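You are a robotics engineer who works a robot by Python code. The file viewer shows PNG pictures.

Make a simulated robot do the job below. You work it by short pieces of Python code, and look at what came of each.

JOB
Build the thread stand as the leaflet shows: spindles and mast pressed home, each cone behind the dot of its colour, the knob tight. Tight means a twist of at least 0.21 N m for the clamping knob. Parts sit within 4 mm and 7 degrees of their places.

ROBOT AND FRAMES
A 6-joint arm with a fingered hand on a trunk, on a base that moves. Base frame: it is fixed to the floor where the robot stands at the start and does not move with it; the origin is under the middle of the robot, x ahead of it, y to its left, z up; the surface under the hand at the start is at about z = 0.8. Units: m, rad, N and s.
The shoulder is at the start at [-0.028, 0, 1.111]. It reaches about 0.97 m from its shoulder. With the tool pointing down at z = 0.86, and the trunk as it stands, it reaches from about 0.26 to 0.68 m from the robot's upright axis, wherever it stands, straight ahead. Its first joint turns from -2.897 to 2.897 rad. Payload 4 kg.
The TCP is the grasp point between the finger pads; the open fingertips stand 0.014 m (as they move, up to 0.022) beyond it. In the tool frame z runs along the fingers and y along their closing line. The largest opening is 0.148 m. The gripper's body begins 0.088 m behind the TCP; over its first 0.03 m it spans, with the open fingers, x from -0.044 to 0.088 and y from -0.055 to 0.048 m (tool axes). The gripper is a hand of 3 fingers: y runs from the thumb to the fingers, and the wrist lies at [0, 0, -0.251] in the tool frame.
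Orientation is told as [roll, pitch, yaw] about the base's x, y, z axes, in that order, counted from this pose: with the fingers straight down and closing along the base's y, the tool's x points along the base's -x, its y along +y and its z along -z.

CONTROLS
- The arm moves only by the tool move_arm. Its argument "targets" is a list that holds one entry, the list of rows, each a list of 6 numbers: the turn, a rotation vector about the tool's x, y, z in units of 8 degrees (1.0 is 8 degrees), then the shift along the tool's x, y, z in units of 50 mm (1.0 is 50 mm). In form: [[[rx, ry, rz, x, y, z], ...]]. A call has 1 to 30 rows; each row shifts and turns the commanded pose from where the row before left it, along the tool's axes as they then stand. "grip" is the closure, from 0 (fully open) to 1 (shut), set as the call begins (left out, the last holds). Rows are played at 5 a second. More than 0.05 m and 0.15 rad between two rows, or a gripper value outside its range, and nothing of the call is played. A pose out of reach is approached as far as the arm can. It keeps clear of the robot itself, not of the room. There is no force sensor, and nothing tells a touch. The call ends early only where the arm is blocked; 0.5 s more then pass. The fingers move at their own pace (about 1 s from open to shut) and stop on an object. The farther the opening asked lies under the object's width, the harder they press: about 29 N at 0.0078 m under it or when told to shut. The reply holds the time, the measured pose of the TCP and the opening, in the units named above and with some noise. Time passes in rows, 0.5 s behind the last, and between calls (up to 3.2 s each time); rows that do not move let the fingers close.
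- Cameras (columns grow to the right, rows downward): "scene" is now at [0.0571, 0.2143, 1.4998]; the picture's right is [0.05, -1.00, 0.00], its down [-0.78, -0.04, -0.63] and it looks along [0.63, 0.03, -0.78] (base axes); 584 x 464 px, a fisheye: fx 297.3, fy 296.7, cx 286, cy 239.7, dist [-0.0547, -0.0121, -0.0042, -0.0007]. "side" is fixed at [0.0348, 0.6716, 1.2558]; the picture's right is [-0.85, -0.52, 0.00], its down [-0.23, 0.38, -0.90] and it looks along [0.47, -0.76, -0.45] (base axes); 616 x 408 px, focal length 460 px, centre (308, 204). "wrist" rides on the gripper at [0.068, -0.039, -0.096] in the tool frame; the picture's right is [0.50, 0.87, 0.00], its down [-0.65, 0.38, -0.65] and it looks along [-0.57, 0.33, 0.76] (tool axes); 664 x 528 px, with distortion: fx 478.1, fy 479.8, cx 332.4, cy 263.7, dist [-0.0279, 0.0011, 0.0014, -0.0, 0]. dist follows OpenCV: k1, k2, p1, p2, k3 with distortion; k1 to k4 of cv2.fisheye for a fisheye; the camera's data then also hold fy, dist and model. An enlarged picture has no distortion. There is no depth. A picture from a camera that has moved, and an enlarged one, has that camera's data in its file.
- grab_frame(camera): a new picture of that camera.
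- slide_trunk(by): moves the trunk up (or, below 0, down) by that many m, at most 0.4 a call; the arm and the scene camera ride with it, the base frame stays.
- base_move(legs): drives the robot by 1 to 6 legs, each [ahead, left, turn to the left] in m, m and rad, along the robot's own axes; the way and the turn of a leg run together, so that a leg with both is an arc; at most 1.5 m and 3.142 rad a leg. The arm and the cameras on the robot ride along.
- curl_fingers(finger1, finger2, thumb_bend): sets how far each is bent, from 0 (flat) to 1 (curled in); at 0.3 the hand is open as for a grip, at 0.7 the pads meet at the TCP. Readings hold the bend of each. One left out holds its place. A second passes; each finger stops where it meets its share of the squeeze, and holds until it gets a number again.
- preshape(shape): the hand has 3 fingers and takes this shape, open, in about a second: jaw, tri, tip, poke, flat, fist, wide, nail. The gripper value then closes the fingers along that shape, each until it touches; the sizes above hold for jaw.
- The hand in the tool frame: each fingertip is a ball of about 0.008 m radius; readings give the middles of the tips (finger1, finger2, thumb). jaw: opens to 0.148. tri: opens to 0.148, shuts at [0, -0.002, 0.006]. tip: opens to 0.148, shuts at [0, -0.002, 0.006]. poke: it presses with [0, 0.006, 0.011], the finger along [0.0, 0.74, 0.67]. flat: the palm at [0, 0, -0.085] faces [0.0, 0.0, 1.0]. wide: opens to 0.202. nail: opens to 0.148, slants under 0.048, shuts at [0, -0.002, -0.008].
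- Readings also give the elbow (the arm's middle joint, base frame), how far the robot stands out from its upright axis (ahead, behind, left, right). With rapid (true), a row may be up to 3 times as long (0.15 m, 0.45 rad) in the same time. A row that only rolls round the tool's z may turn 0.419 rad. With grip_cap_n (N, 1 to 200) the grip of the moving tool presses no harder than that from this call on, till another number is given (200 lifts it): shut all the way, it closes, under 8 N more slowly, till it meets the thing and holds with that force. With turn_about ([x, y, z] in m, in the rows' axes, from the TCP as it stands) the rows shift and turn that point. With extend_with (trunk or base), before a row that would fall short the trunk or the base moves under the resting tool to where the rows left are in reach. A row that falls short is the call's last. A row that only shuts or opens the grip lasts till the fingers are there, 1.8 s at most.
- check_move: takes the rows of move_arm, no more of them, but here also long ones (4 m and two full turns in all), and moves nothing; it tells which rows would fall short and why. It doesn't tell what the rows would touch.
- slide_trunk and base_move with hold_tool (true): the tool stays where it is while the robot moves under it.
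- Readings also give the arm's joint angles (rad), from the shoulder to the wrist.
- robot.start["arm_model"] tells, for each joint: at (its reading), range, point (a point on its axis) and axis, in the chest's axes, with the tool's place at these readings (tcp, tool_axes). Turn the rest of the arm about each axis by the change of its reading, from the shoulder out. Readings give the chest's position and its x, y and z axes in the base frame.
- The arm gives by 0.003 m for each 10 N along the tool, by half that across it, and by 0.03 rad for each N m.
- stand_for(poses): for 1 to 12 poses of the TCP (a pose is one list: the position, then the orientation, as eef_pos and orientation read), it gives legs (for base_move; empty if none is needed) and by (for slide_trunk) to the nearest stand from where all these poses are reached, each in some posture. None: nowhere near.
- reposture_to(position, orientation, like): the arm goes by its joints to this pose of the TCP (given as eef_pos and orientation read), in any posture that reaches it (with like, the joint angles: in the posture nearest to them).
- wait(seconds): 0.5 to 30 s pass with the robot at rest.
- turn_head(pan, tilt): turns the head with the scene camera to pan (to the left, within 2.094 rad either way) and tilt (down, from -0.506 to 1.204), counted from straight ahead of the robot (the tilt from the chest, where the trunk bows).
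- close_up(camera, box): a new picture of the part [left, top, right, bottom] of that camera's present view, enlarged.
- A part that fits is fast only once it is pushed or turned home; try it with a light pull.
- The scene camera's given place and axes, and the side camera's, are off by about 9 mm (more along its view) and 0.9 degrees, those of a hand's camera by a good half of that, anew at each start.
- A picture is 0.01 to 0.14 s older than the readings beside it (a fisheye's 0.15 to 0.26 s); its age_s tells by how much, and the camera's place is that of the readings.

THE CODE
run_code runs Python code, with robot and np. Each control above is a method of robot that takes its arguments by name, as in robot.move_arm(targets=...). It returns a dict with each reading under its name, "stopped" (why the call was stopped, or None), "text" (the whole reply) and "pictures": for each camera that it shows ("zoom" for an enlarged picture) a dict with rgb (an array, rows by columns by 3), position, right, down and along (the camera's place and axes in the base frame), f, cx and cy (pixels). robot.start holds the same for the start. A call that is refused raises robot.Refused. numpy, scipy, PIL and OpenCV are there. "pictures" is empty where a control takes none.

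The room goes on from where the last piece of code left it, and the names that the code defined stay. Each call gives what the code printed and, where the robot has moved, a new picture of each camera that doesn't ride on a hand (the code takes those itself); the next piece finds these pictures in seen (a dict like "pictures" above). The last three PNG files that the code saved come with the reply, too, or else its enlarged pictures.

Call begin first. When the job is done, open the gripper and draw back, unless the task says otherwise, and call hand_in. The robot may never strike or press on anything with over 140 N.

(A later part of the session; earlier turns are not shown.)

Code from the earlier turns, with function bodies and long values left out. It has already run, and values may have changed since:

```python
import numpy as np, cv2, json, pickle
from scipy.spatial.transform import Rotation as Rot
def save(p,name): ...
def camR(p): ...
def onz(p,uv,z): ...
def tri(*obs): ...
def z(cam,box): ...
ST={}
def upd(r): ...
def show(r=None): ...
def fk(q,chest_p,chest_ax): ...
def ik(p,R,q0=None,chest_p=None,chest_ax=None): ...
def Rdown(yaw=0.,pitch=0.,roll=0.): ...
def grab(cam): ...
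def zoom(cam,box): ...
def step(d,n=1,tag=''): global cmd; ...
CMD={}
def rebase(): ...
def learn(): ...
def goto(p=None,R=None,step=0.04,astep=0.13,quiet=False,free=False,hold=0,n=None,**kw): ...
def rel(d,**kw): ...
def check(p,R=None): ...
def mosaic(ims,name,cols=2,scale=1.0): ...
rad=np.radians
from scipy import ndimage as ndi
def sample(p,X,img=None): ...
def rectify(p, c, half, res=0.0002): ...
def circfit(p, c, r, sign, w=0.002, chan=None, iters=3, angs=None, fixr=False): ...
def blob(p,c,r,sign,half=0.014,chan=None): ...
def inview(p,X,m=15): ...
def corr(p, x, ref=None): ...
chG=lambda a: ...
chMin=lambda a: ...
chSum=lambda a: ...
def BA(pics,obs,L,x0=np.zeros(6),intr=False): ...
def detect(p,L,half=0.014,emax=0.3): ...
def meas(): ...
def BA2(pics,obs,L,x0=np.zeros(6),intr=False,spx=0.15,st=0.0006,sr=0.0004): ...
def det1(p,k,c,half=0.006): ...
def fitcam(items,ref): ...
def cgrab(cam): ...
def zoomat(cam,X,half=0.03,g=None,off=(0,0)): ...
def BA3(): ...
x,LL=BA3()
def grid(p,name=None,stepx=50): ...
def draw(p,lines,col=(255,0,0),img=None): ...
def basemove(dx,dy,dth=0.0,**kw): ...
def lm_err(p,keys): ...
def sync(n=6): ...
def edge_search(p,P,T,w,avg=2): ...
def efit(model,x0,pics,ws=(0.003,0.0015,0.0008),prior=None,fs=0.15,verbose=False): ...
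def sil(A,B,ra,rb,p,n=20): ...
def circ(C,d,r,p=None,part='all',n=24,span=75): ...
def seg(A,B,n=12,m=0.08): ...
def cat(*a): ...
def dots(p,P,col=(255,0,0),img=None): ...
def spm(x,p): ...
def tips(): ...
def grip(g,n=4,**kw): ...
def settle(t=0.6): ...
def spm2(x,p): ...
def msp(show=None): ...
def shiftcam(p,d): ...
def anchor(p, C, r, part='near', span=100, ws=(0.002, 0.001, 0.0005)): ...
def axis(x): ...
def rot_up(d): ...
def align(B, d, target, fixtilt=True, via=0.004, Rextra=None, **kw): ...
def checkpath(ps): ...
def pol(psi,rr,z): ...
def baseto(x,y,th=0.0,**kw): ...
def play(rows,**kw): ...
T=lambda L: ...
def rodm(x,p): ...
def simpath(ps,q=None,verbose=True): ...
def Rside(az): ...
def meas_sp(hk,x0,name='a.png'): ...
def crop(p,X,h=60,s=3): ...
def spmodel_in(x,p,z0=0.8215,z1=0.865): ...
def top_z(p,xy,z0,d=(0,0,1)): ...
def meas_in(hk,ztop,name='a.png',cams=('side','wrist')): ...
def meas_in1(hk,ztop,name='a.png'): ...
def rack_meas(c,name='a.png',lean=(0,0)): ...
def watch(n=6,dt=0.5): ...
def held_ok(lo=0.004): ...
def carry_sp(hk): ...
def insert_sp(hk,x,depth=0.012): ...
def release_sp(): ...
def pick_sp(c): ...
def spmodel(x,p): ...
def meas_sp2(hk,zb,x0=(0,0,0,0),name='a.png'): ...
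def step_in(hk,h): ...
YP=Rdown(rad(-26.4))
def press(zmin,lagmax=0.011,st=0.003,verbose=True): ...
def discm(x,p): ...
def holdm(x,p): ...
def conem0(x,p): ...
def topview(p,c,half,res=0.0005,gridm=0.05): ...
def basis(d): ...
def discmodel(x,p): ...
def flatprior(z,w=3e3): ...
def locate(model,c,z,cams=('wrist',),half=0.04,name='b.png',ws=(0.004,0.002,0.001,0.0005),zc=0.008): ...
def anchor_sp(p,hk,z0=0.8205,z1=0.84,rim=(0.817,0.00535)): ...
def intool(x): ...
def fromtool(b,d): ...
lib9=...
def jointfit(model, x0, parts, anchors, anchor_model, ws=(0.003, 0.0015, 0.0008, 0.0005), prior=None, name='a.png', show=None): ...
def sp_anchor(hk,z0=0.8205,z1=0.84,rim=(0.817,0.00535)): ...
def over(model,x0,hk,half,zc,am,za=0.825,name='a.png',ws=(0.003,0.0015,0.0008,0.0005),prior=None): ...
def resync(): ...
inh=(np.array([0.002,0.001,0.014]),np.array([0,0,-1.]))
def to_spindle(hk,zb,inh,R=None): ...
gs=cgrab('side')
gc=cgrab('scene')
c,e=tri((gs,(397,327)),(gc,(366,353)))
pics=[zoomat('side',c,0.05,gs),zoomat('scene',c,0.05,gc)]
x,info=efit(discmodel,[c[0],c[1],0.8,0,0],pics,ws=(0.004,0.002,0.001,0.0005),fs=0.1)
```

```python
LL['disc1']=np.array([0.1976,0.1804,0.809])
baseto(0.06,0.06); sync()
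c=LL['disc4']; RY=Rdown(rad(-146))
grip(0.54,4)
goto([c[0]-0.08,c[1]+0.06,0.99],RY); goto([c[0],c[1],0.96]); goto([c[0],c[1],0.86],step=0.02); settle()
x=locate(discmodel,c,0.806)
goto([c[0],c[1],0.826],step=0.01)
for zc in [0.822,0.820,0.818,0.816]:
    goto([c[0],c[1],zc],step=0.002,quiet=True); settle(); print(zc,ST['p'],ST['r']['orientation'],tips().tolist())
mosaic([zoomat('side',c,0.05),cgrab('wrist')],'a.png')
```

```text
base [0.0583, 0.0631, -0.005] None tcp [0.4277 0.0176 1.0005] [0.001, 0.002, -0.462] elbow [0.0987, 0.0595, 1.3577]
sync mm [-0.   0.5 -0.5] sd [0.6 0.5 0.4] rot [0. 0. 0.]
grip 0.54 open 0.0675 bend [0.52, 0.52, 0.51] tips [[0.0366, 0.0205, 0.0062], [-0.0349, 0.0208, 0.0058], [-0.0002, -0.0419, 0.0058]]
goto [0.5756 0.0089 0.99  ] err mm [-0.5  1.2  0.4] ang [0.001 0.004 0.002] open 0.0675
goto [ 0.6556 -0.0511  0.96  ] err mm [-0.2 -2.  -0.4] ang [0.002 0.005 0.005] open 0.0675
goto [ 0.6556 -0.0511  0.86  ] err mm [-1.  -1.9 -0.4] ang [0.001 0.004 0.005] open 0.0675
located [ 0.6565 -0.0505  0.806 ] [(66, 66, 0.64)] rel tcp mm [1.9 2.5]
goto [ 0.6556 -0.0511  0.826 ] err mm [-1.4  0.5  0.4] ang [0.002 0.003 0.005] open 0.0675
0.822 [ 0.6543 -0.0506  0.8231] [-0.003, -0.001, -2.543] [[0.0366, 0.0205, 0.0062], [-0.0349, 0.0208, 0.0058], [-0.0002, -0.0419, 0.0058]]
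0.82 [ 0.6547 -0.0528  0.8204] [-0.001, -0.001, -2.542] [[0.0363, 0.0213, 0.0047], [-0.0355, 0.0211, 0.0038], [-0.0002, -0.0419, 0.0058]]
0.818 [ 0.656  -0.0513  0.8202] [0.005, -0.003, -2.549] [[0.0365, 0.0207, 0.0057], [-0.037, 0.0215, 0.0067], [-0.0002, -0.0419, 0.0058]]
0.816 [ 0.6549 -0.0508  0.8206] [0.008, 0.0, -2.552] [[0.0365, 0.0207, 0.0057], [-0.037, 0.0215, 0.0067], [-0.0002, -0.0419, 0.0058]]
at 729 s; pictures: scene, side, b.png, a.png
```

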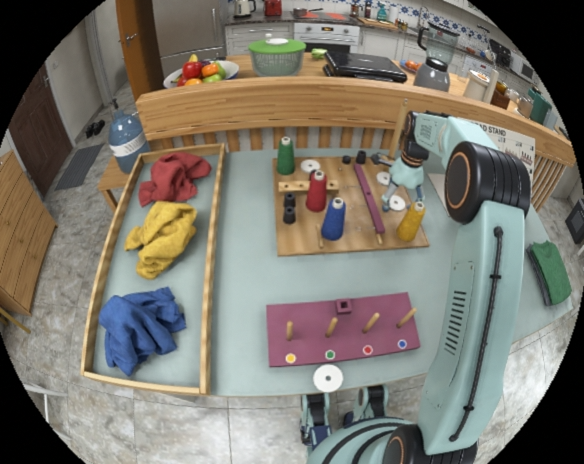

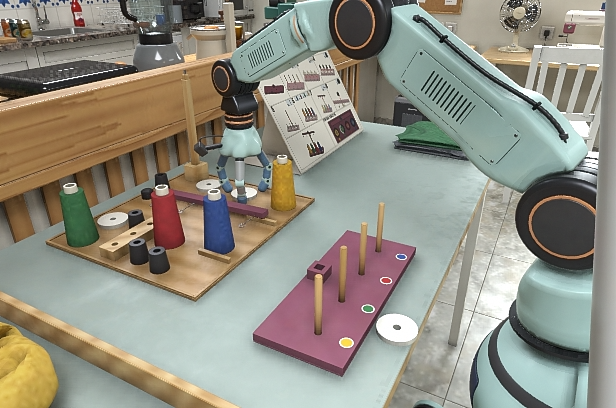

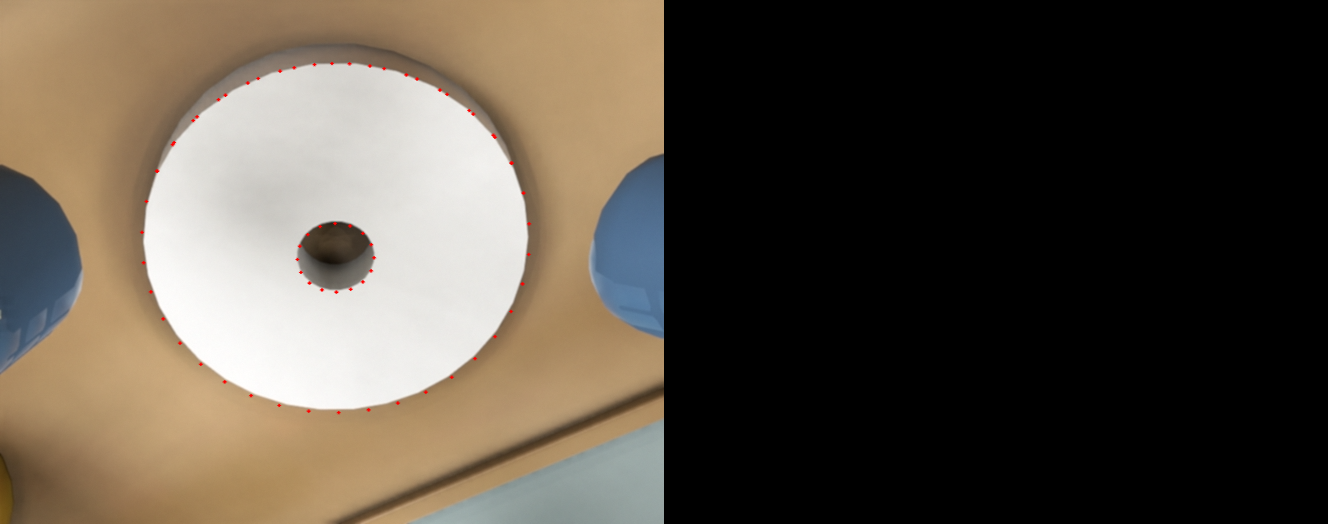

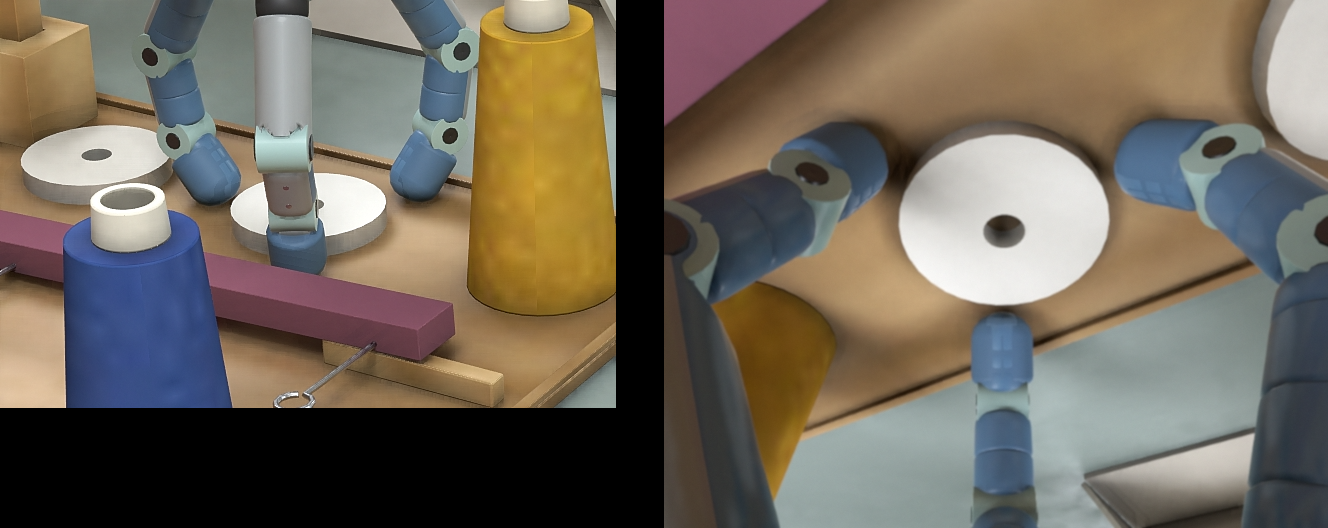

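```python
goto([c[0],c[1],0.8197],step=0.002); settle()
grip(1.0,14,grip_cap_n=3)
def disc_inhand(x0=None,name=None):
    gw=cgrab('wrist'); x0=fromtool(np.array([0.001,0.001,0.014]),np.array([0,0,-1.])) if x0 is None else x0
    p=zoomat('wrist',x0[:3]+[0,0,0.006],0.036,gw)
    def m(x,pp):
        B,d=axis(x); Tp=B+d*0.008
        a,b=ST['R'][:,0],ST['R'][:,1]
        th=rad(np.r_[np.linspace(-62,2,10),np.linspace(58,122,10),np.linspace(178,242,10)])[:,None]
        a=a-(a@d)*d; a/=np.linalg.norm(a); b=b-(b@d)*d-(b@a)*a; b/=np.linalg.norm(b)
        return cat((Tp+0.0289*(np.cos(th)*a+np.sin(th)*b),-np.sin(th)*a+np.cos(th)*b),circ(Tp,d,0.00575,pp,'all',16))
    x,info=efit(m,x0,[p],ws=(0.003,0.0012,0.0005),fs=0.08); b,d=intool(x)
    print('t',ST['r']['t'],'in hand mm',np.round(b*1000,2),'tilt',np.round(np.degrees(d[:2]),2),info,ST['r']['opening'],tips().tolist())
    if name: save(dots(p,m(x,p)[0]),name)
    return x
disc_inhand()
rel([0,0,0.007],step=0.004); settle()
for i in range(6): x=disc_inhand(name='a.png'); settle(3)
```

```text
goto [ 0.6556 -0.0511  0.8197] err mm [-0.8  0.5  1.9] ang [-0.006 -0.003 -0.003] open 0.0681
grip 1.0 open 0.0506 bend [0.55, 0.57, 0.57] tips [[0.0309, 0.0179, 0.0061], [-0.0282, 0.0172, 0.0065], [-0.0002, -0.0318, 0.0062]]
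t 733.6 in hand mm [ 2.98  1.63 15.09] tilt [ 0.01 -0.07] [(46, 46, 1.0)] 0.0506 [[0.0309, 0.0179, 0.0061], [-0.0282, 0.0172, 0.0065], [-0.0002, -0.0318, 0.0062]]
goto [ 0.6556 -0.0511  0.8267] err mm [-1.  -0.7 -1.2] ang [-0.     0.004 -0.002] open 0.0506
t 735.0 in hand mm [ 1.4   0.59 14.27] tilt [ 0.04 -0.81] [(46, 46, 1.0)] 0.0506 [[0.0309, 0.0179, 0.0061], [-0.0274, 0.0158, 0.0055], [-0.0002, -0.0318, 0.0062]]
t 738.0 in hand mm [ 1.41  0.55 14.22] tilt [ 0.01 -0.61] [(46, 46, 1.0)] 0.0507 [[0.0309, 0.0179, 0.0061], [-0.0274, 0.0158, 0.0055], [-0.0002, -0.0318, 0.0062]]
t 741.0 in hand mm [ 1.41  0.55 14.22] tilt [ 0.01 -0.61] [(46, 46, 1.0)] 0.0507 [[0.0309, 0.0179, 0.0061], [-0.0274, 0.0158, 0.0055], [-0.0002, -0.0318, 0.0062]]
t 744.0 in hand mm [ 1.41  0.55 14.22] tilt [ 0.01 -0.61] [(46, 46, 1.0)] 0.0507 [[0.0309, 0.0179, 0.0061], [-0.0274, 0.0158, 0.0055], [-0.0002, -0.0318, 0.0062]]
t 747.0 in hand mm [ 1.41  0.55 14.22] tilt [ 0.01 -0.61] [(46, 46, 1.0)] 0.0507 [[0.0309, 0.0179, 0.0061], [-0.0274, 0.0158, 0.0055], [-0.0002, -0.0318, 0.0062]]
t 750.0 in hand mm [ 1.41  0.55 14.22] tilt [ 0.01 -0.61] [(46, 46, 1.0)] 0.0507 [[0.0309, 0.0179, 0.0061], [-0.0274, 0.0158, 0.0055], [-0.0002, -0.0318, 0.0062]]
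at 753 s; pictures: scene, side, a.png
```

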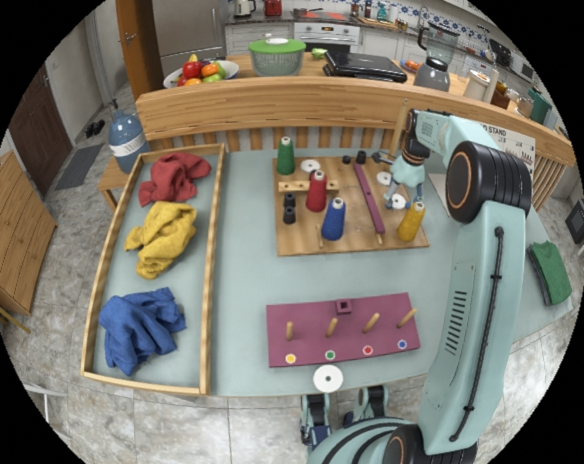

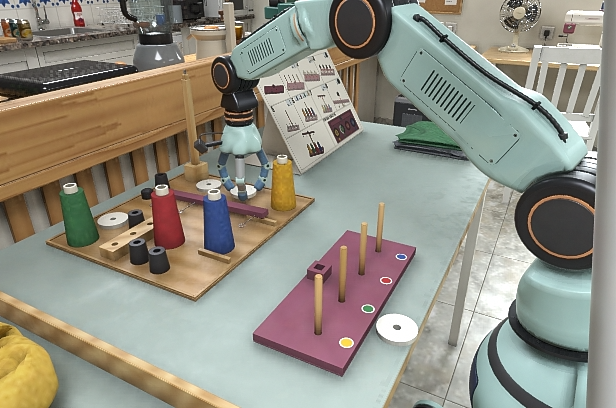

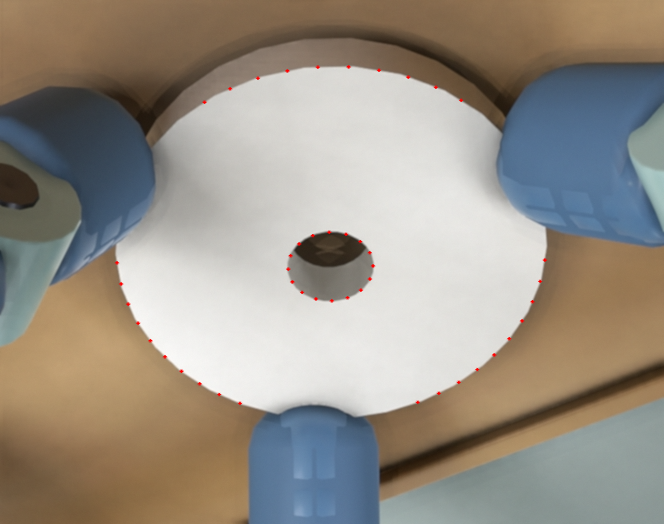

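```python
def shake(tag):
    p0=CMD['p'].copy(); R_=CMD['R'].copy()
    for k in range(2):
        goto(p0+[0.012,0,0.02],Rot.from_euler('z',0.1).as_matrix()@R_,step=0.03,quiet=True); goto(p0,R_,step=0.03,quiet=True)
        print(tag,end=' '); disc_inhand(name='a.png')
        if ST['r']['opening']<0.04: return False
    return True
ok=shake('3N')
if ok:
    grip(1.0,3,grip_cap_n=5); ok=shake('5N')
if ok:
    grip(1.0,3,grip_cap_n=8); ok=shake('8N') and shake('8N')
```

```text
3N t 754.3 in hand mm [ 1.95  0.17 16.11] tilt [ 0.08 -0.56] [(46, 46, 1.0)] 0.0507 [[0.0309, 0.0179, 0.0061], [-0.0274, 0.0158, 0.0055], [-0.0002, -0.0318, 0.0062]]
3N t 755.6 in hand mm [ 1.92  1.12 16.08] tilt [ 0.08 -0.46] [(46, 46, 1.0)] 0.0507 [[0.0309, 0.0179, 0.0061], [-0.0274, 0.0158, 0.0055], [-0.0002, -0.0318, 0.0062]]
grip 1.0 open 0.0509 bend [0.55, 0.57, 0.57] tips [[0.0312, 0.0164, 0.007], [-0.0274, 0.0158, 0.0055], [0.0006, -0.0319, 0.0047]]
5N t 757.4 in hand mm [ 3.34  2.13 14.66] tilt [-0.1   0.12] [(46, 46, 1.0)] 0.05 [[0.0312, 0.0164, 0.007], [-0.0274, 0.0158, 0.0055], [-0.0004, -0.0313, 0.0057]]
5N t 758.7 in hand mm [ 1.51  1.68 15.42] tilt [-0.22  0.2 ] [(46, 46, 1.0)] 0.0499 [[0.0299, 0.0175, 0.0067], [-0.0274, 0.0158, 0.0055], [-0.0004, -0.0313, 0.0057]]
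grip 1.0 open 0.0494 bend [0.56, 0.57, 0.57] tips [[0.0295, 0.0163, 0.0055], [-0.0272, 0.0162, 0.0061], [0.0004, -0.0311, 0.0047]]
8N t 760.9 in hand mm [-0.92  0.79 16.87] tilt [3.14 6.67] [(16, 46, 0.81)] 0.0231 [[0.0176, 0.0095, 0.0057], [-0.0168, 0.0092, 0.0072], [0.0001, -0.0186, 0.0053]]
at 761 s; pictures: scene, side, a.png
```

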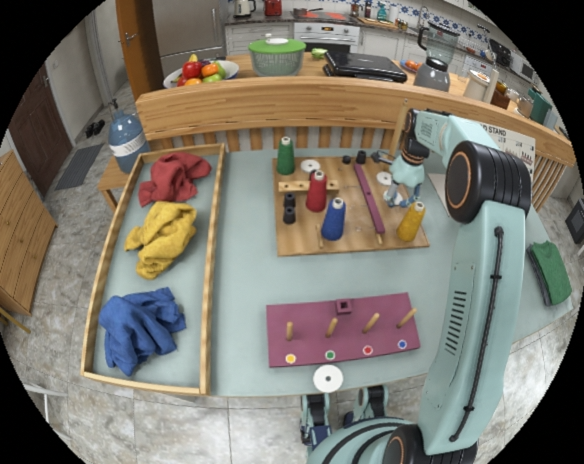

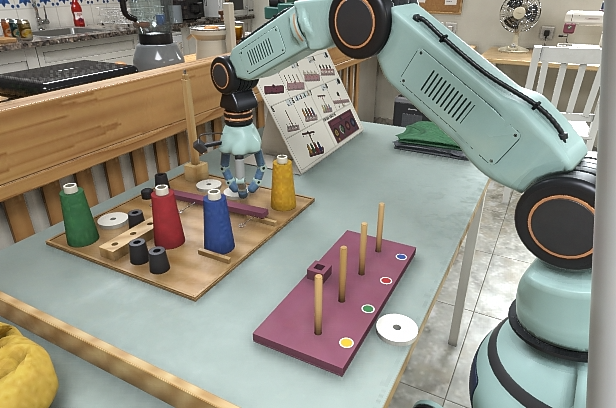

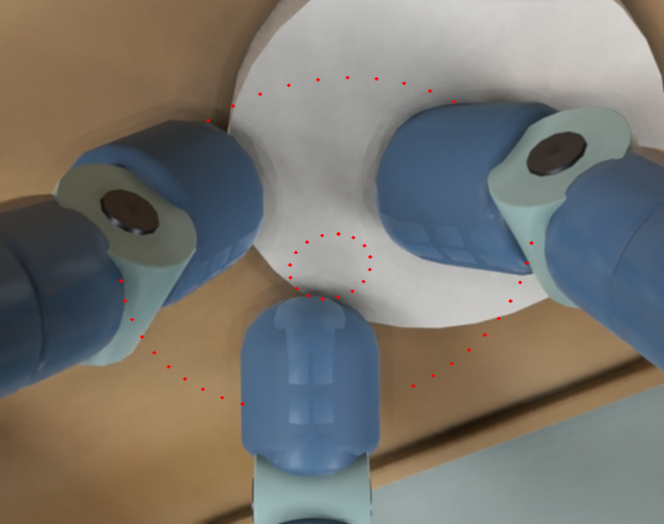

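```python
rel([0,0,0.035],step=0.01,grip=0.54); settle(1.0)
gw=cgrab('wrist'); g0=gw['ref']
MOUNT_R=ST['R'].T@camR(g0); MOUNT_t=ST['R'].T@(np.array(g0['position'])-ST['p']); print(MOUNT_t)
def toolpose(p):
    ref=p['ref']; R=camR(ref)@MOUNT_R.T; return np.array(ref['position'])-R@MOUNT_t,R
im=rectify(gw,[0.66,-0.04,0.814],0.06,0.0005); m=(im.min(2)>150).astype(np.uint8); m=ndi.binary_fill_holes(m); lab,n=ndi.label(m); k=np.argmax(ndi.sum(m,lab,range(1,n+1)))+1; cy,cx=ndi.center_of_mass(lab==k)
c=np.array([0.66-(cy-120)*0.0005,-0.04-(cx-120)*0.0005,0.814]); print(c)
x=locate(discmodel,c,0.806,cams=('wrist','side')); c[:2]=x[:2]
save(gw,'a.png')
```

```text
goto [ 0.6556 -0.0511  0.8617] err mm [-0.5  1.5 -0.5] ang [-0.     0.004 -0.003] open 0.0687
[ 0.0676 -0.0402 -0.0958]
[ 0.6737 -0.0466  0.814 ]
located [ 0.6744 -0.0473  0.8063] [(62, 66, 0.84), (63, 66, 0.98)] rel tcp mm [19.2  2.3]
at 763 s; pictures: scene, side, b.png, a.png
```

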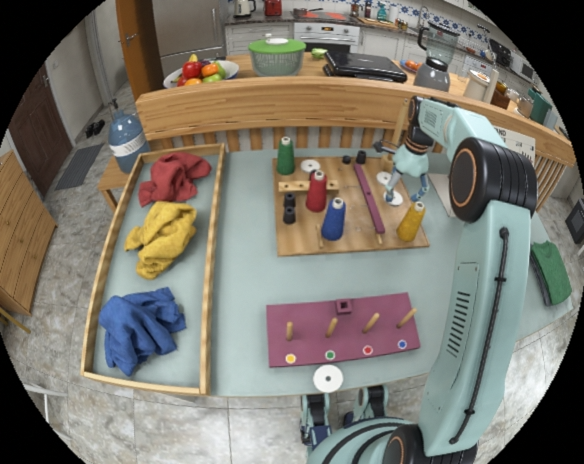

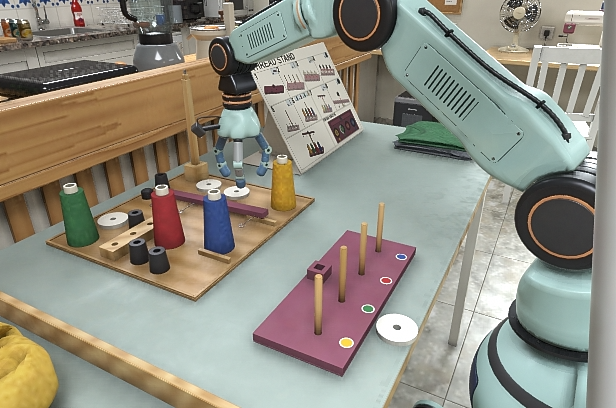

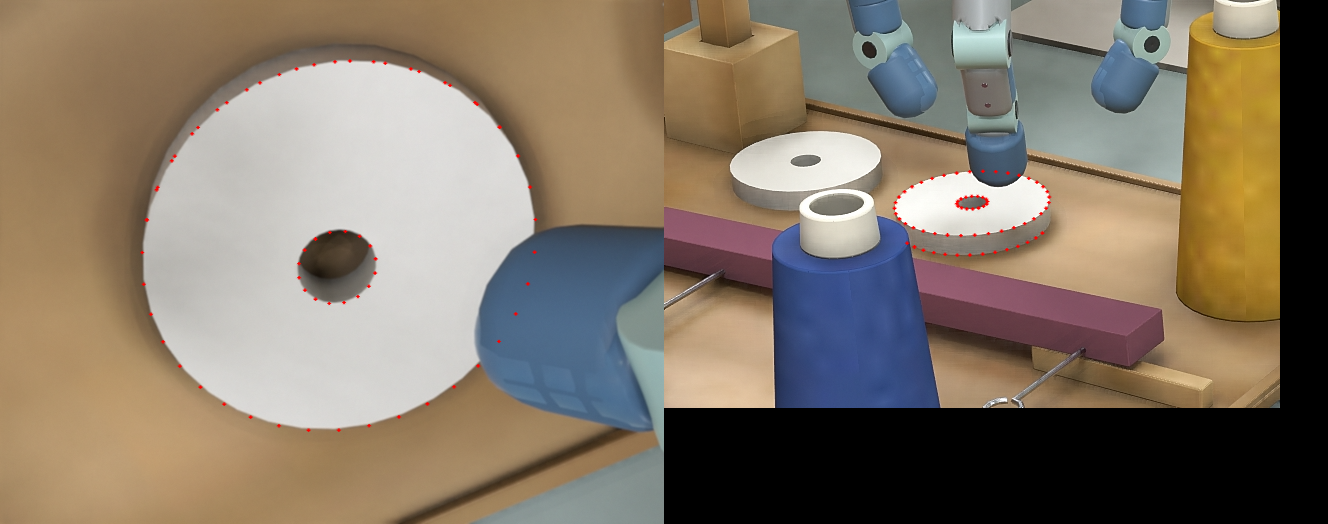

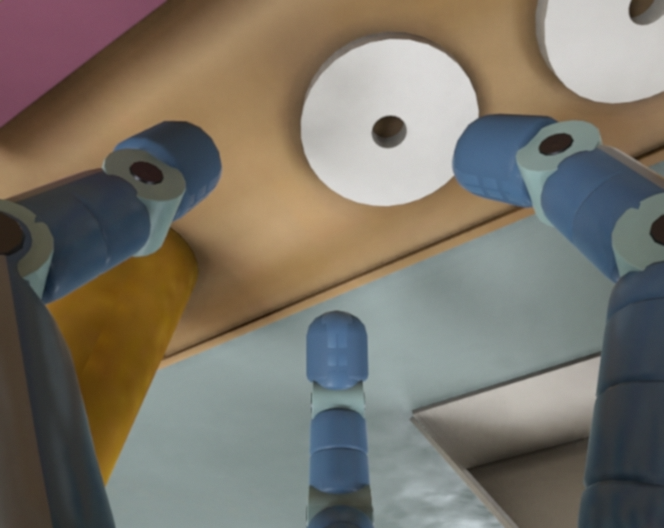

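```python
RY=Rdown(rad(-166))
goto([0.66,-0.03,0.97],RY,step=0.03)
upd(robot.preshape(shape='nail'))
for g in [0.5,0.54,0.58,0.62,0.66,0.7]: grip(g,5,grip_cap_n=200)
upd(robot.preshape(shape='tri')); grip(0.54,6)
def disc_inhand(name=None,b0=(0.001,0.001,0.014)):
    gw=cgrab('wrist'); tp,tR=toolpose(gw); B=tp+tR@np.array(b0); d=tR@np.array([0,0,-1.]); x0=np.r_[B,d[0]/d[2],d[1]/d[2]]
    p=zoomat('wrist',B+[0,0,0.006],0.036,gw)
    def m(x,pp):
        B,d=axis(x); Tp=B+d*0.008; a,b=tR[:,0],tR[:,1]
        th=rad(np.r_[np.linspace(-62,2,10),np.linspace(58,122,10),np.linspace(178,242,10)])[:,None]
        a=a-(a@d)*d; a/=np.linalg.norm(a); b=b-(b@d)*d-(b@a)*a; b/=np.linalg.norm(b)
        return cat((Tp+0.0289*(np.cos(th)*a+np.sin(th)*b),-np.sin(th)*a+np.cos(th)*b),circ(Tp,d,0.00575,pp,'all',16))
    x,info=efit(m,x0,[p],ws=(0.003,0.0012,0.0005),fs=0.08); B,d=axis(x); b=tR.T@(B-tp); d=tR.T@d
    print('t',ST['r']['t'],'in hand mm',np.round(b*1000,2),'tilt',np.round(np.degrees(d[:2]),2),info,ST['r']['opening'])
    if name: save(dots(p,m(x,p)[0]),name)
    return b,d
goto([c[0],c[1],0.87],step=0.02); goto([c[0],c[1],0.826],step=0.01); goto([c[0],c[1],0.8195],step=0.003); settle()
grip(1.0,14,grip_cap_n=2.5); rel([0,0,0.007],step=0.004); settle(); disc_inhand()
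p0=CMD['p'].copy(); R_=CMD['R'].copy()
for k in range(5):
    for j in range(3):
        goto(p0+[-0.012,0,0.02],Rot.from_euler('z',0.1).as_matrix()@R_,step=0.03,quiet=True); goto(p0,R_,step=0.03,quiet=True)
    settle(); disc_inhand('a.png')
    if ST['r']['opening']<0.04: break
```

```text
goto [ 0.66 -0.03  0.97] err mm [-2.5  1.   1.6] ang [-0.002 -0.004 -0.003] open 0.0686
grip 0.5 open 0.0725 bend [0.5, 0.5, 0.5] tips [[0.0389, 0.0226, 0.0056], [-0.0392, 0.0216, 0.0061], [-0.0002, -0.0436, 0.006]]
grip 0.54 open 0.0675 bend [0.52, 0.52, 0.49] tips [[0.037, 0.0209, 0.0032], [-0.0357, 0.0204, 0.0042], [0.0004, -0.0421, 0.0025]]
grip 0.58 open 0.0618 bend [0.55, 0.54, 0.47] tips [[0.0331, 0.0201, -0.0006], [-0.0341, 0.0204, 0.0], [0.0003, -0.0392, 0.0006]]
grip 0.62 open 0.0548 bend [0.57, 0.57, 0.47] tips [[0.031, 0.0183, -0.0031], [-0.0309, 0.0176, -0.0046], [-0.0008, -0.036, -0.0029]]
grip 0.66 open 0.0498 bend [0.6, 0.6, 0.49] tips [[0.0296, 0.0158, -0.0065], [-0.0294, 0.0161, -0.0062], [-0.0007, -0.0331, -0.0063]]
grip 0.7 open 0.0464 bend [0.62, 0.62, 0.51] tips [[0.0258, 0.0148, -0.0083], [-0.0261, 0.0154, -0.0078], [0.0004, -0.0297, -0.0079]]
grip 0.54 open 0.0686 bend [0.52, 0.52, 0.52] tips [[0.037, 0.0216, 0.0057], [-0.0361, 0.0208, 0.0066], [-0.0001, -0.0418, 0.0066]]
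goto [ 0.6744 -0.0473  0.87  ] err mm [-0.5  1.  -1.2] ang [-0.001 -0.001 -0.001] open 0.0686
goto [ 0.6744 -0.0473  0.826 ] err mm [ 0.5 -0.8 -1. ] ang [-0.001  0.001 -0.001] open 0.0686
goto [ 0.6744 -0.0473  0.8195] err mm [-0.4 -1.3  0.3] ang [-0.002 -0.004 -0.001] open 0.0685
grip 1.0 open 0.0512 bend [0.55, 0.56, 0.56] tips [[0.0307, 0.0183, 0.0062], [-0.0302, 0.0169, 0.0061], [0.0003, -0.0329, 0.0061]]
goto [ 0.6744 -0.0473  0.8265] err mm [-0.2 -1.  -0.9] ang [-0.002 -0.001 -0.003] open 0.0512
t 788.7 in hand mm [-0.18 -0.46 15.93] tilt [0.43 1.44] [(46, 46, 1.0)] 0.0512
t 793.3 in hand mm [-0.18 -0.88 15.77] tilt [-0.69 -0.01] [(46, 46, 1.0)] 0.0512
t 798.3 in hand mm [-0.07 -0.95 16.07] tilt [0.33 0.63] [(46, 46, 1.0)] 0.0506
t 803.0 in hand mm [-0.02 -0.95 16.08] tilt [0.36 0.65] [(46, 46, 1.0)] 0.0506
t 807.4 in hand mm [-0.1  -1.03 16.1 ] tilt [0.45 0.58] [(46, 46, 1.0)] 0.0506
t 812.2 in hand mm [-0.09 -1.02 16.13] tilt [0.49 0.57] [(46, 46, 1.0)] 0.0506
at 812 s; pictures: scene, side, a.png
```

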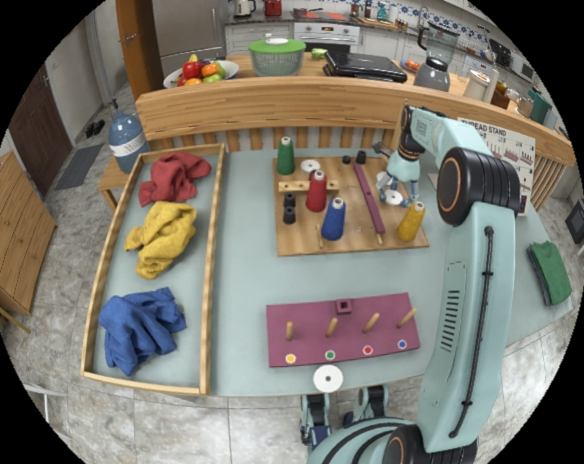

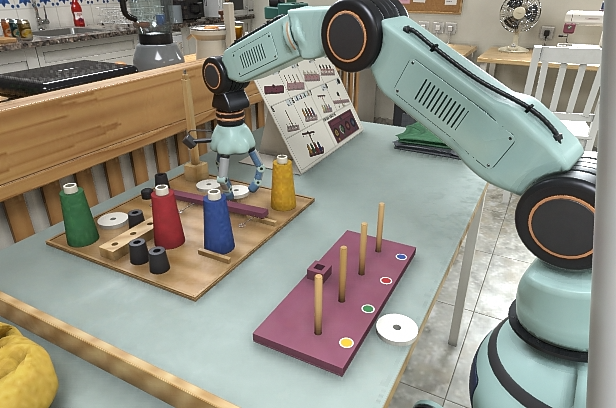

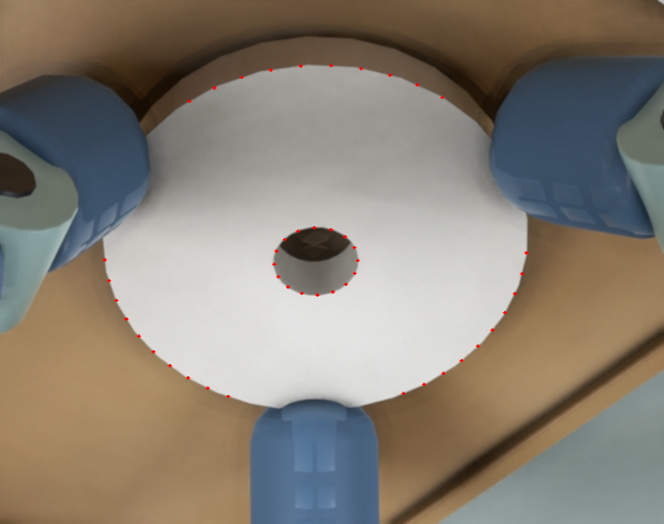

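```python
MOUNT_t=np.array([0.0677,-0.0388,-0.0958])
inh=(np.array([0.0,0.0005,0.015]),np.array([0,0,-1.]))
def to_spindle(hk,zb,inh,R=None,st=0.025):
    C=LL[hk]; R=YP if R is None else R
    p=np.array([C[0],C[1],zb])-R@inh[0]
    goto([0.42,C[1]*0.5+CMD['p'][1]*0.5,max(CMD['p'][2],p[2]+0.015)],R,step=st,astep=0.1,quiet=True); goto(p+[0,0,0.015],step=st,quiet=True); goto(p,step=0.006); settle()
goto([0.665,-0.04,0.965],step=0.015); goto([0.60,0.03,0.965],step=0.02)
to_spindle('h3',0.917,inh); held_ok()
x,ok=over(discmodel,fromtool(*inh),'h3',0.04,0.006,sp_anchor('h3'))
print(check([0.297,0.022,0.832]))
```

```text
goto [ 0.665 -0.04   0.965] err mm [1.4 0.3 1.2] ang [-0.005 -0.001 -0.002] open 0.0506
goto [0.6   0.03  0.965] err mm [ 0.5 -0.5 -0.2] ang [-0.005  0.001 -0.002] open 0.0506
goto [0.2969 0.0213 0.932 ] err mm [-1.3 -2.  -0.2] ang [-0.001  0.    -0.   ] open 0.0513
open 0.0513 [[0.0305, 0.0169, 0.0065], [-0.0287, 0.016, 0.0063], [-0.0001, -0.0328, 0.0061]]
off mm [-0.65 -0.42] z 0.9157 tilt [0.19 0.02] wshift [-1.1 -0.3 -0.8] [(59, 66, 0.97), (60, 66, 0.98), (44, 44, 0.86)] GOOD
every row is in reach
fingertips at the last pose, as now bent (base frame): [[0.279, 0.05, 0.827], [0.331, 0.023, 0.827], [0.283, -0.008, 0.827]]
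at 824 s; pictures: scene, side, a.png
```

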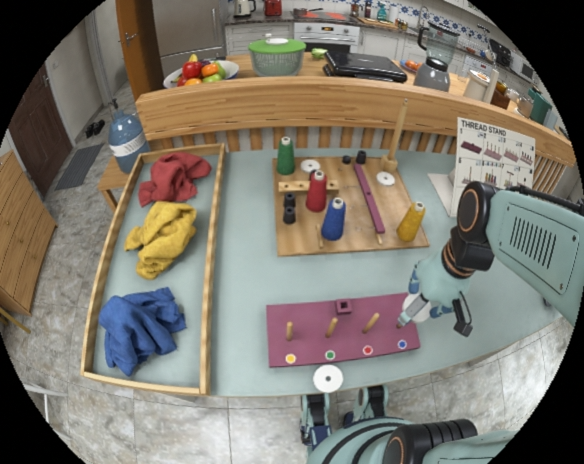

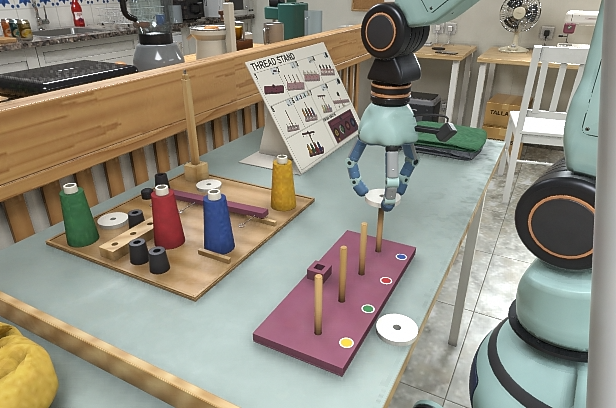

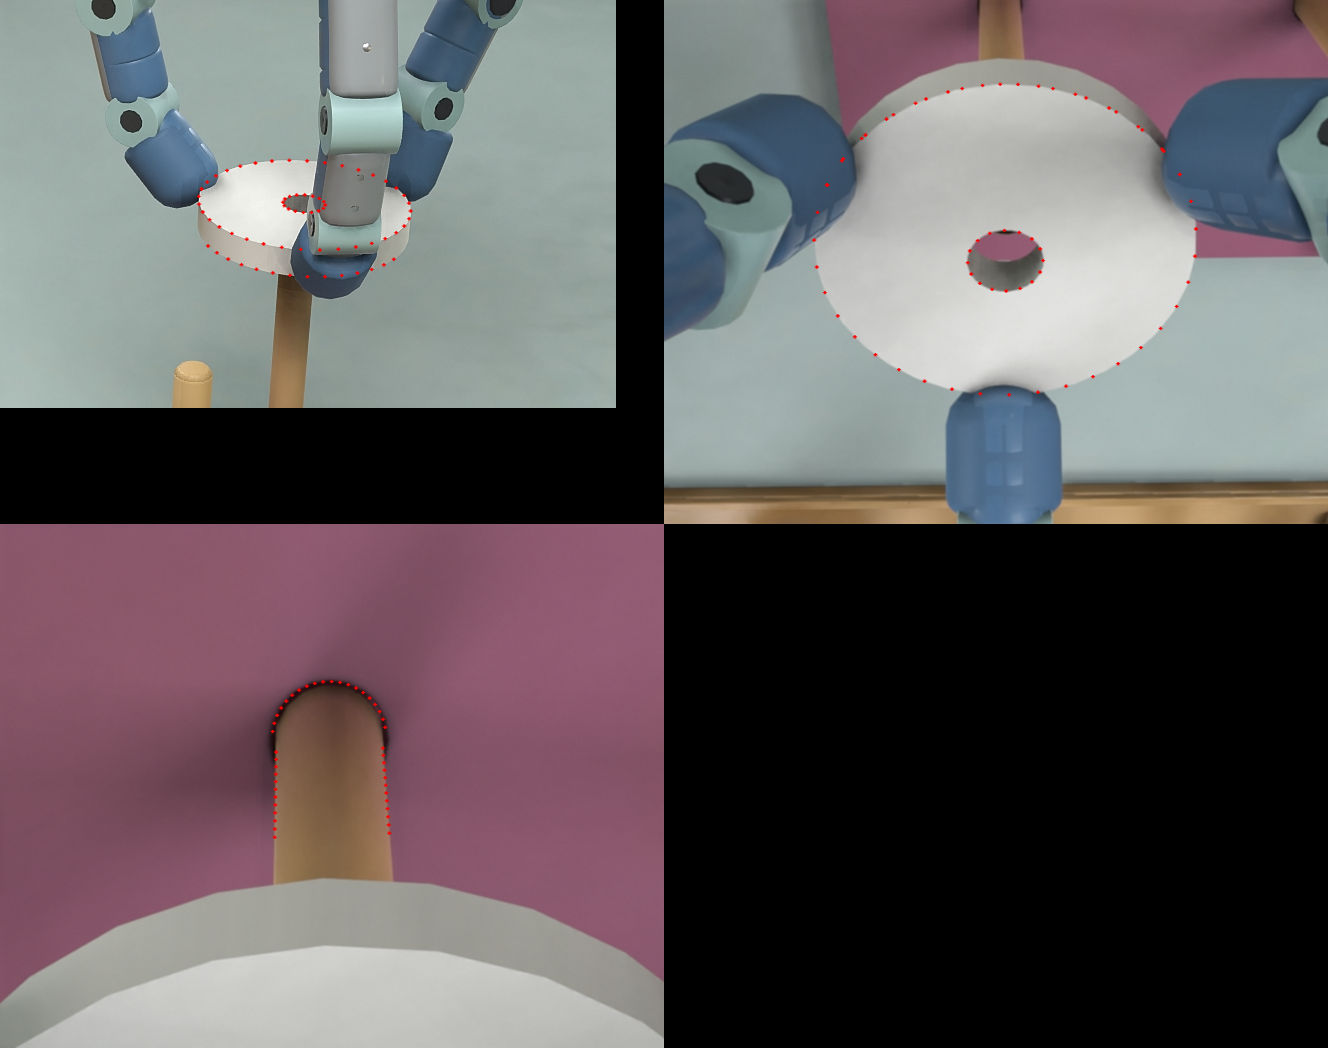

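```python
def thread(model,x,hk,half,zc,am,levels,tol=0.0009,**kw):
    # step the held part down over the spindle, centring it on the way; levels: heights of its underside
    C=LL[hk]
    for zl in levels:
        for rep in range(4):
            e=x[:2]-C[:2]; big=np.linalg.norm(e)>tol*1.6 and x[2]>levels[0]-0.002
            dz=(max(x[2],levels[0]+0.001)-x[2]) if big else zl-x[2]
            B,d=axis(x); tilt=np.degrees(np.linalg.norm(x[3:5]))>0.7 and x[2]>levels[0]-0.001
            align(B,d,np.r_[x[:2]-e*(1.0 if big else 0.75),x[2]+dz],fixtilt=tilt,via=0.003 if big else 0)
            x0=np.r_[x[:2]-e*0.75,x[2]+dz,[0,0] if tilt else x[3:5]]
            x,ok=over(model,x0,hk,half,zc,am,**kw)
            if not ok: return x,False
            if not big: break
        else: return x,False
        if x[2]-zl>0.002: print('did not follow'); return x,False
    return x,True
x,ok=thread(discmodel,x,'h3',0.04,0.006,sp_anchor('h3'),[0.9115,0.907,0.899])
if ok:
    e=x[:2]-LL['h3'][:2]; rel([-e[0]*0.7,-e[1]*0.7,-0.01],step=0.005,quiet=True); goto([CMD['p'][0],CMD['p'][1],0.8335],step=0.008); settle(); held_ok()
    grip(0.56,5); goto([CMD['p'][0],CMD['p'][1],0.96],step=0.02)
    p=zoomat('side',LL['h3'],0.05); xx,info=efit(discmodel,[0.297,0.022,0.817,0,0],[p],prior=lambda v:[(v[0]-0.297)*500,(v[1]-0.022)*500]); print(xx,info); save(dots(p,discmodel(xx,p)[0]),'b.png')
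```

```text
off mm [-0.18 -0.5 ] z 0.913 tilt [0.16 0.05] wshift [ 0.5 -0.4 -0.2] [(61, 66, 0.93), (60, 66, 0.98), (44, 44, 0.91)] GOOD
off mm [-0.04 -0.42] z 0.9063 tilt [0.18 0.07] wshift [-1.1 -0.2 -0.3] [(59, 66, 0.95), (59, 66, 0.98), (44, 44, 0.91)] GOOD
off mm [0.75 0.14] z 0.8986 tilt [0.06 0.03] wshift [-0.2  0.4 -0.8] [(60, 66, 0.95), (59, 66, 0.98), (40, 44, 0.9)] GOOD
goto [0.297  0.0222 0.8335] err mm [ 2.1 -0.2  1.5] ang [-0.001  0.    -0.   ] open 0.0513
open 0.0513 [[0.0305, 0.0169, 0.0065], [-0.0287, 0.016, 0.0063], [-0.0001, -0.0328, 0.0061]]
grip 0.56 open 0.0644 bend [0.52, 0.53, 0.53] tips [[0.0351, 0.0201, 0.0055], [-0.0346, 0.0204, 0.0059], [0.0002, -0.0401, 0.006]]
goto [0.297  0.0222 0.96  ] err mm [ 1.3 -1.4 -0.2] ang [-0.001  0.    -0.   ] open 0.0645
[ 0.2975  0.022   0.8168 -0.0008  0.0003] [(57, 66, 0.93)]
at 836 s; pictures: scene, side, a.png, b.png
```

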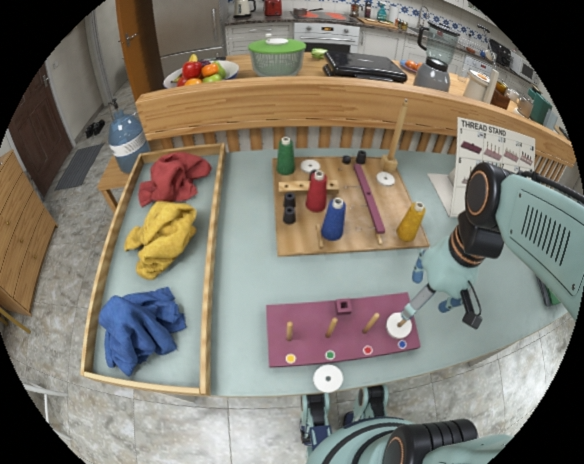

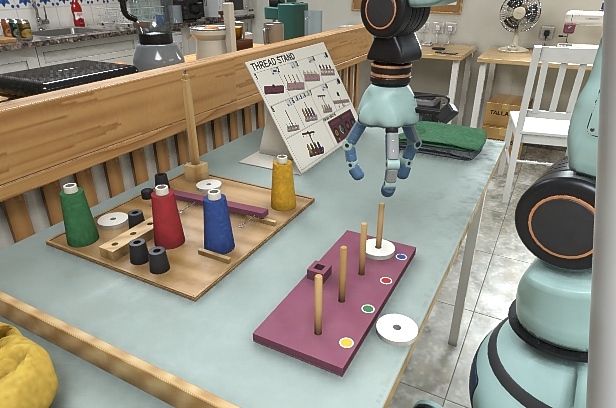

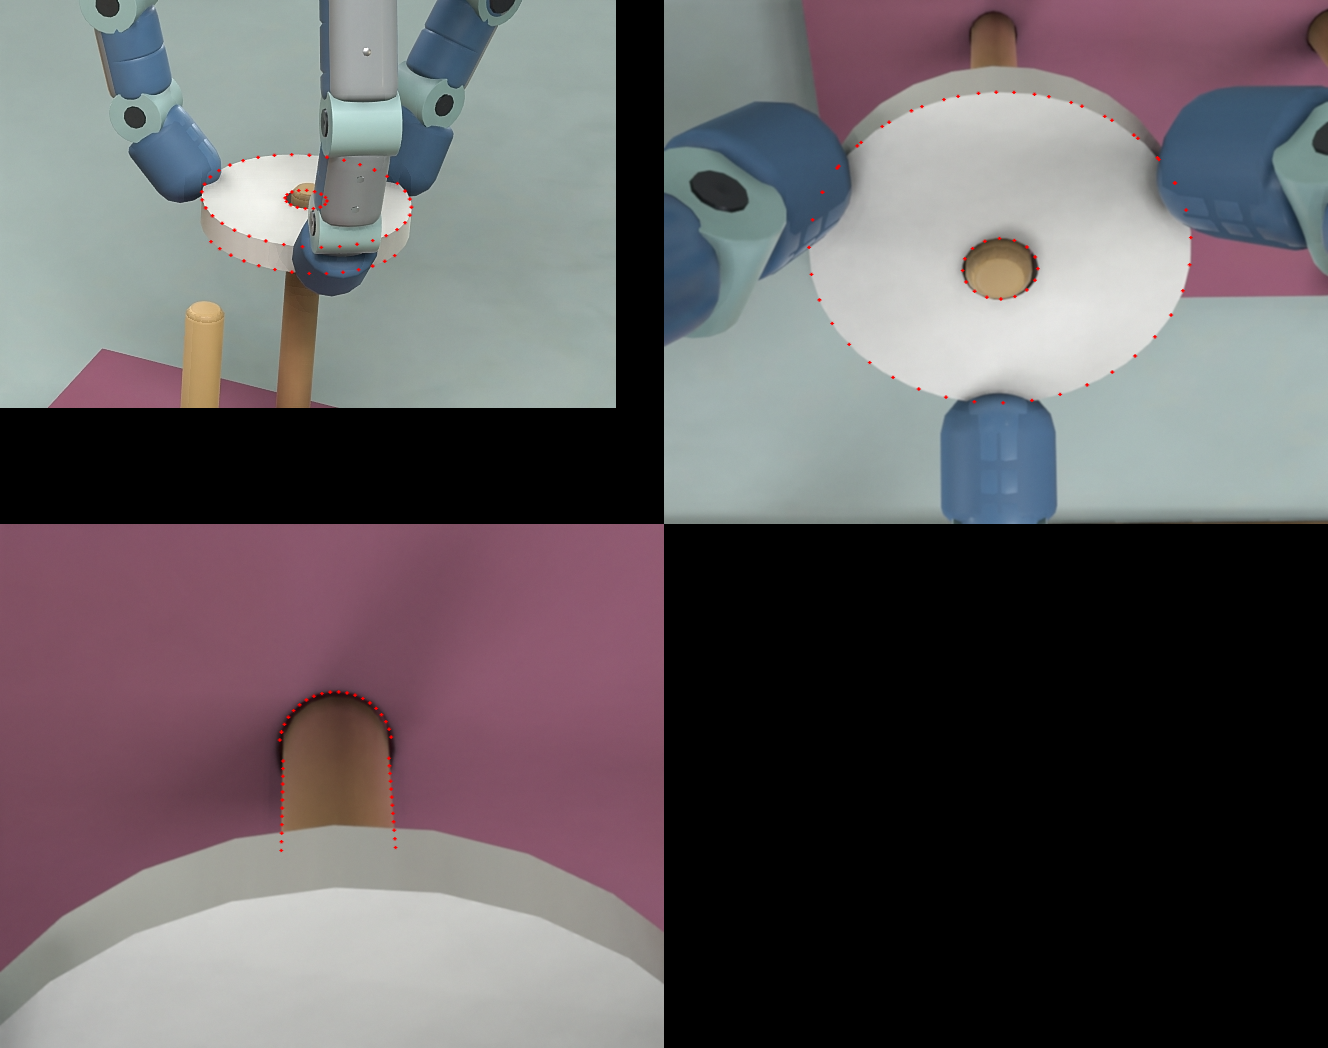

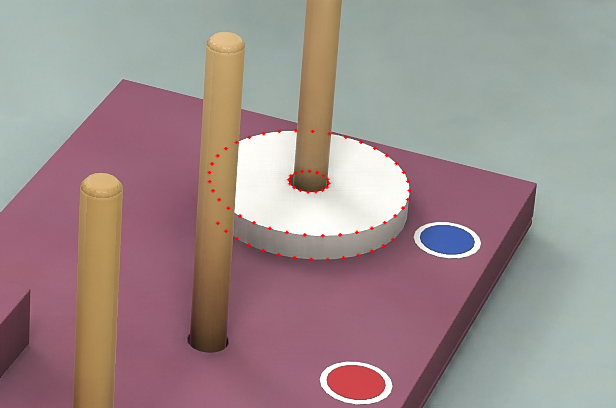

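```python
goto([0.36,0.1,1.0]); baseto(-0.085,0.15); sync()
c=np.array([0.1976,0.1804,0.809]); RY=Rdown(rad(-86.4))
grip(0.58,5)
print(checkpath([([c[0]-0.003,c[1],0.97],RY),([c[0]-0.003,c[1],0.813],RY)]))
goto([c[0]-0.003,c[1],0.97],RY); goto([c[0]-0.003,c[1],0.845],step=0.02); settle()
x=locate(discmodel,c,0.801,cams=('wrist','side'))
goto([c[0]-0.003,c[1],0.822],step=0.006); goto([c[0]-0.003,c[1],0.8145],step=0.002); settle(); show(); print(tips())
mosaic([zoomat('side',c,0.05),cgrab('wrist')],'a.png')
```

```text
goto [0.36 0.1  1.  ] err mm [ 1.4 -2.1 -1.6] ang [-0.003  0.003  0.001] open 0.0645
base [-0.0787, 0.1497, -0.008] None tcp [0.2184 0.1868 0.9976] [-0.001, 0.001, -0.46] elbow [-0.1061, 0.1415, 1.3661]
sync mm [-0.2  0.3  0.9] sd [0.6 0.7 0.4] rot [0. 0. 0.]
grip 0.58 open 0.0605 bend [0.53, 0.53, 0.54] tips [[0.0341, 0.0193, 0.0056], [-0.0343, 0.019, 0.0068], [-0.0003, -0.0396, 0.0059]]
('every row is in reach', 5)
goto [0.1946 0.1804 0.97  ] err mm [ 1.2 -0.7  0.4] ang [ 0.002  0.001 -0.003] open 0.0605
goto [0.1946 0.1804 0.845 ] err mm [ 1.3 -1.  -1.6] ang [0.001 0.001 0.001] open 0.0605
located [0.1983 0.1783 0.7992] [(66, 66, 0.71), (63, 66, 0.97)] rel tcp mm [ 2.5 -1.2]
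goto [0.1946 0.1804 0.822 ] err mm [ 2.  -0.5 -0.2] ang [0.001 0.    0.001] open 0.0605
goto [0.1946 0.1804 0.8145] err mm [ 0.4 -0.1  0.1] ang [ 0.001 -0.004 -0.001] open 0.0608
t 852.5 pos [0.1948, 0.1802, 0.8145] rpy [0.004, 0.001, -1.509] open 0.0629 bend [0.53, 0.53, 0.53] stop None
[[ 0.0341  0.0193  0.0056]
 [-0.0343  0.019   0.0068]
 [-0.0003 -0.0396  0.0059]]
at 852 s; pictures: scene, side, b.png, a.png
```

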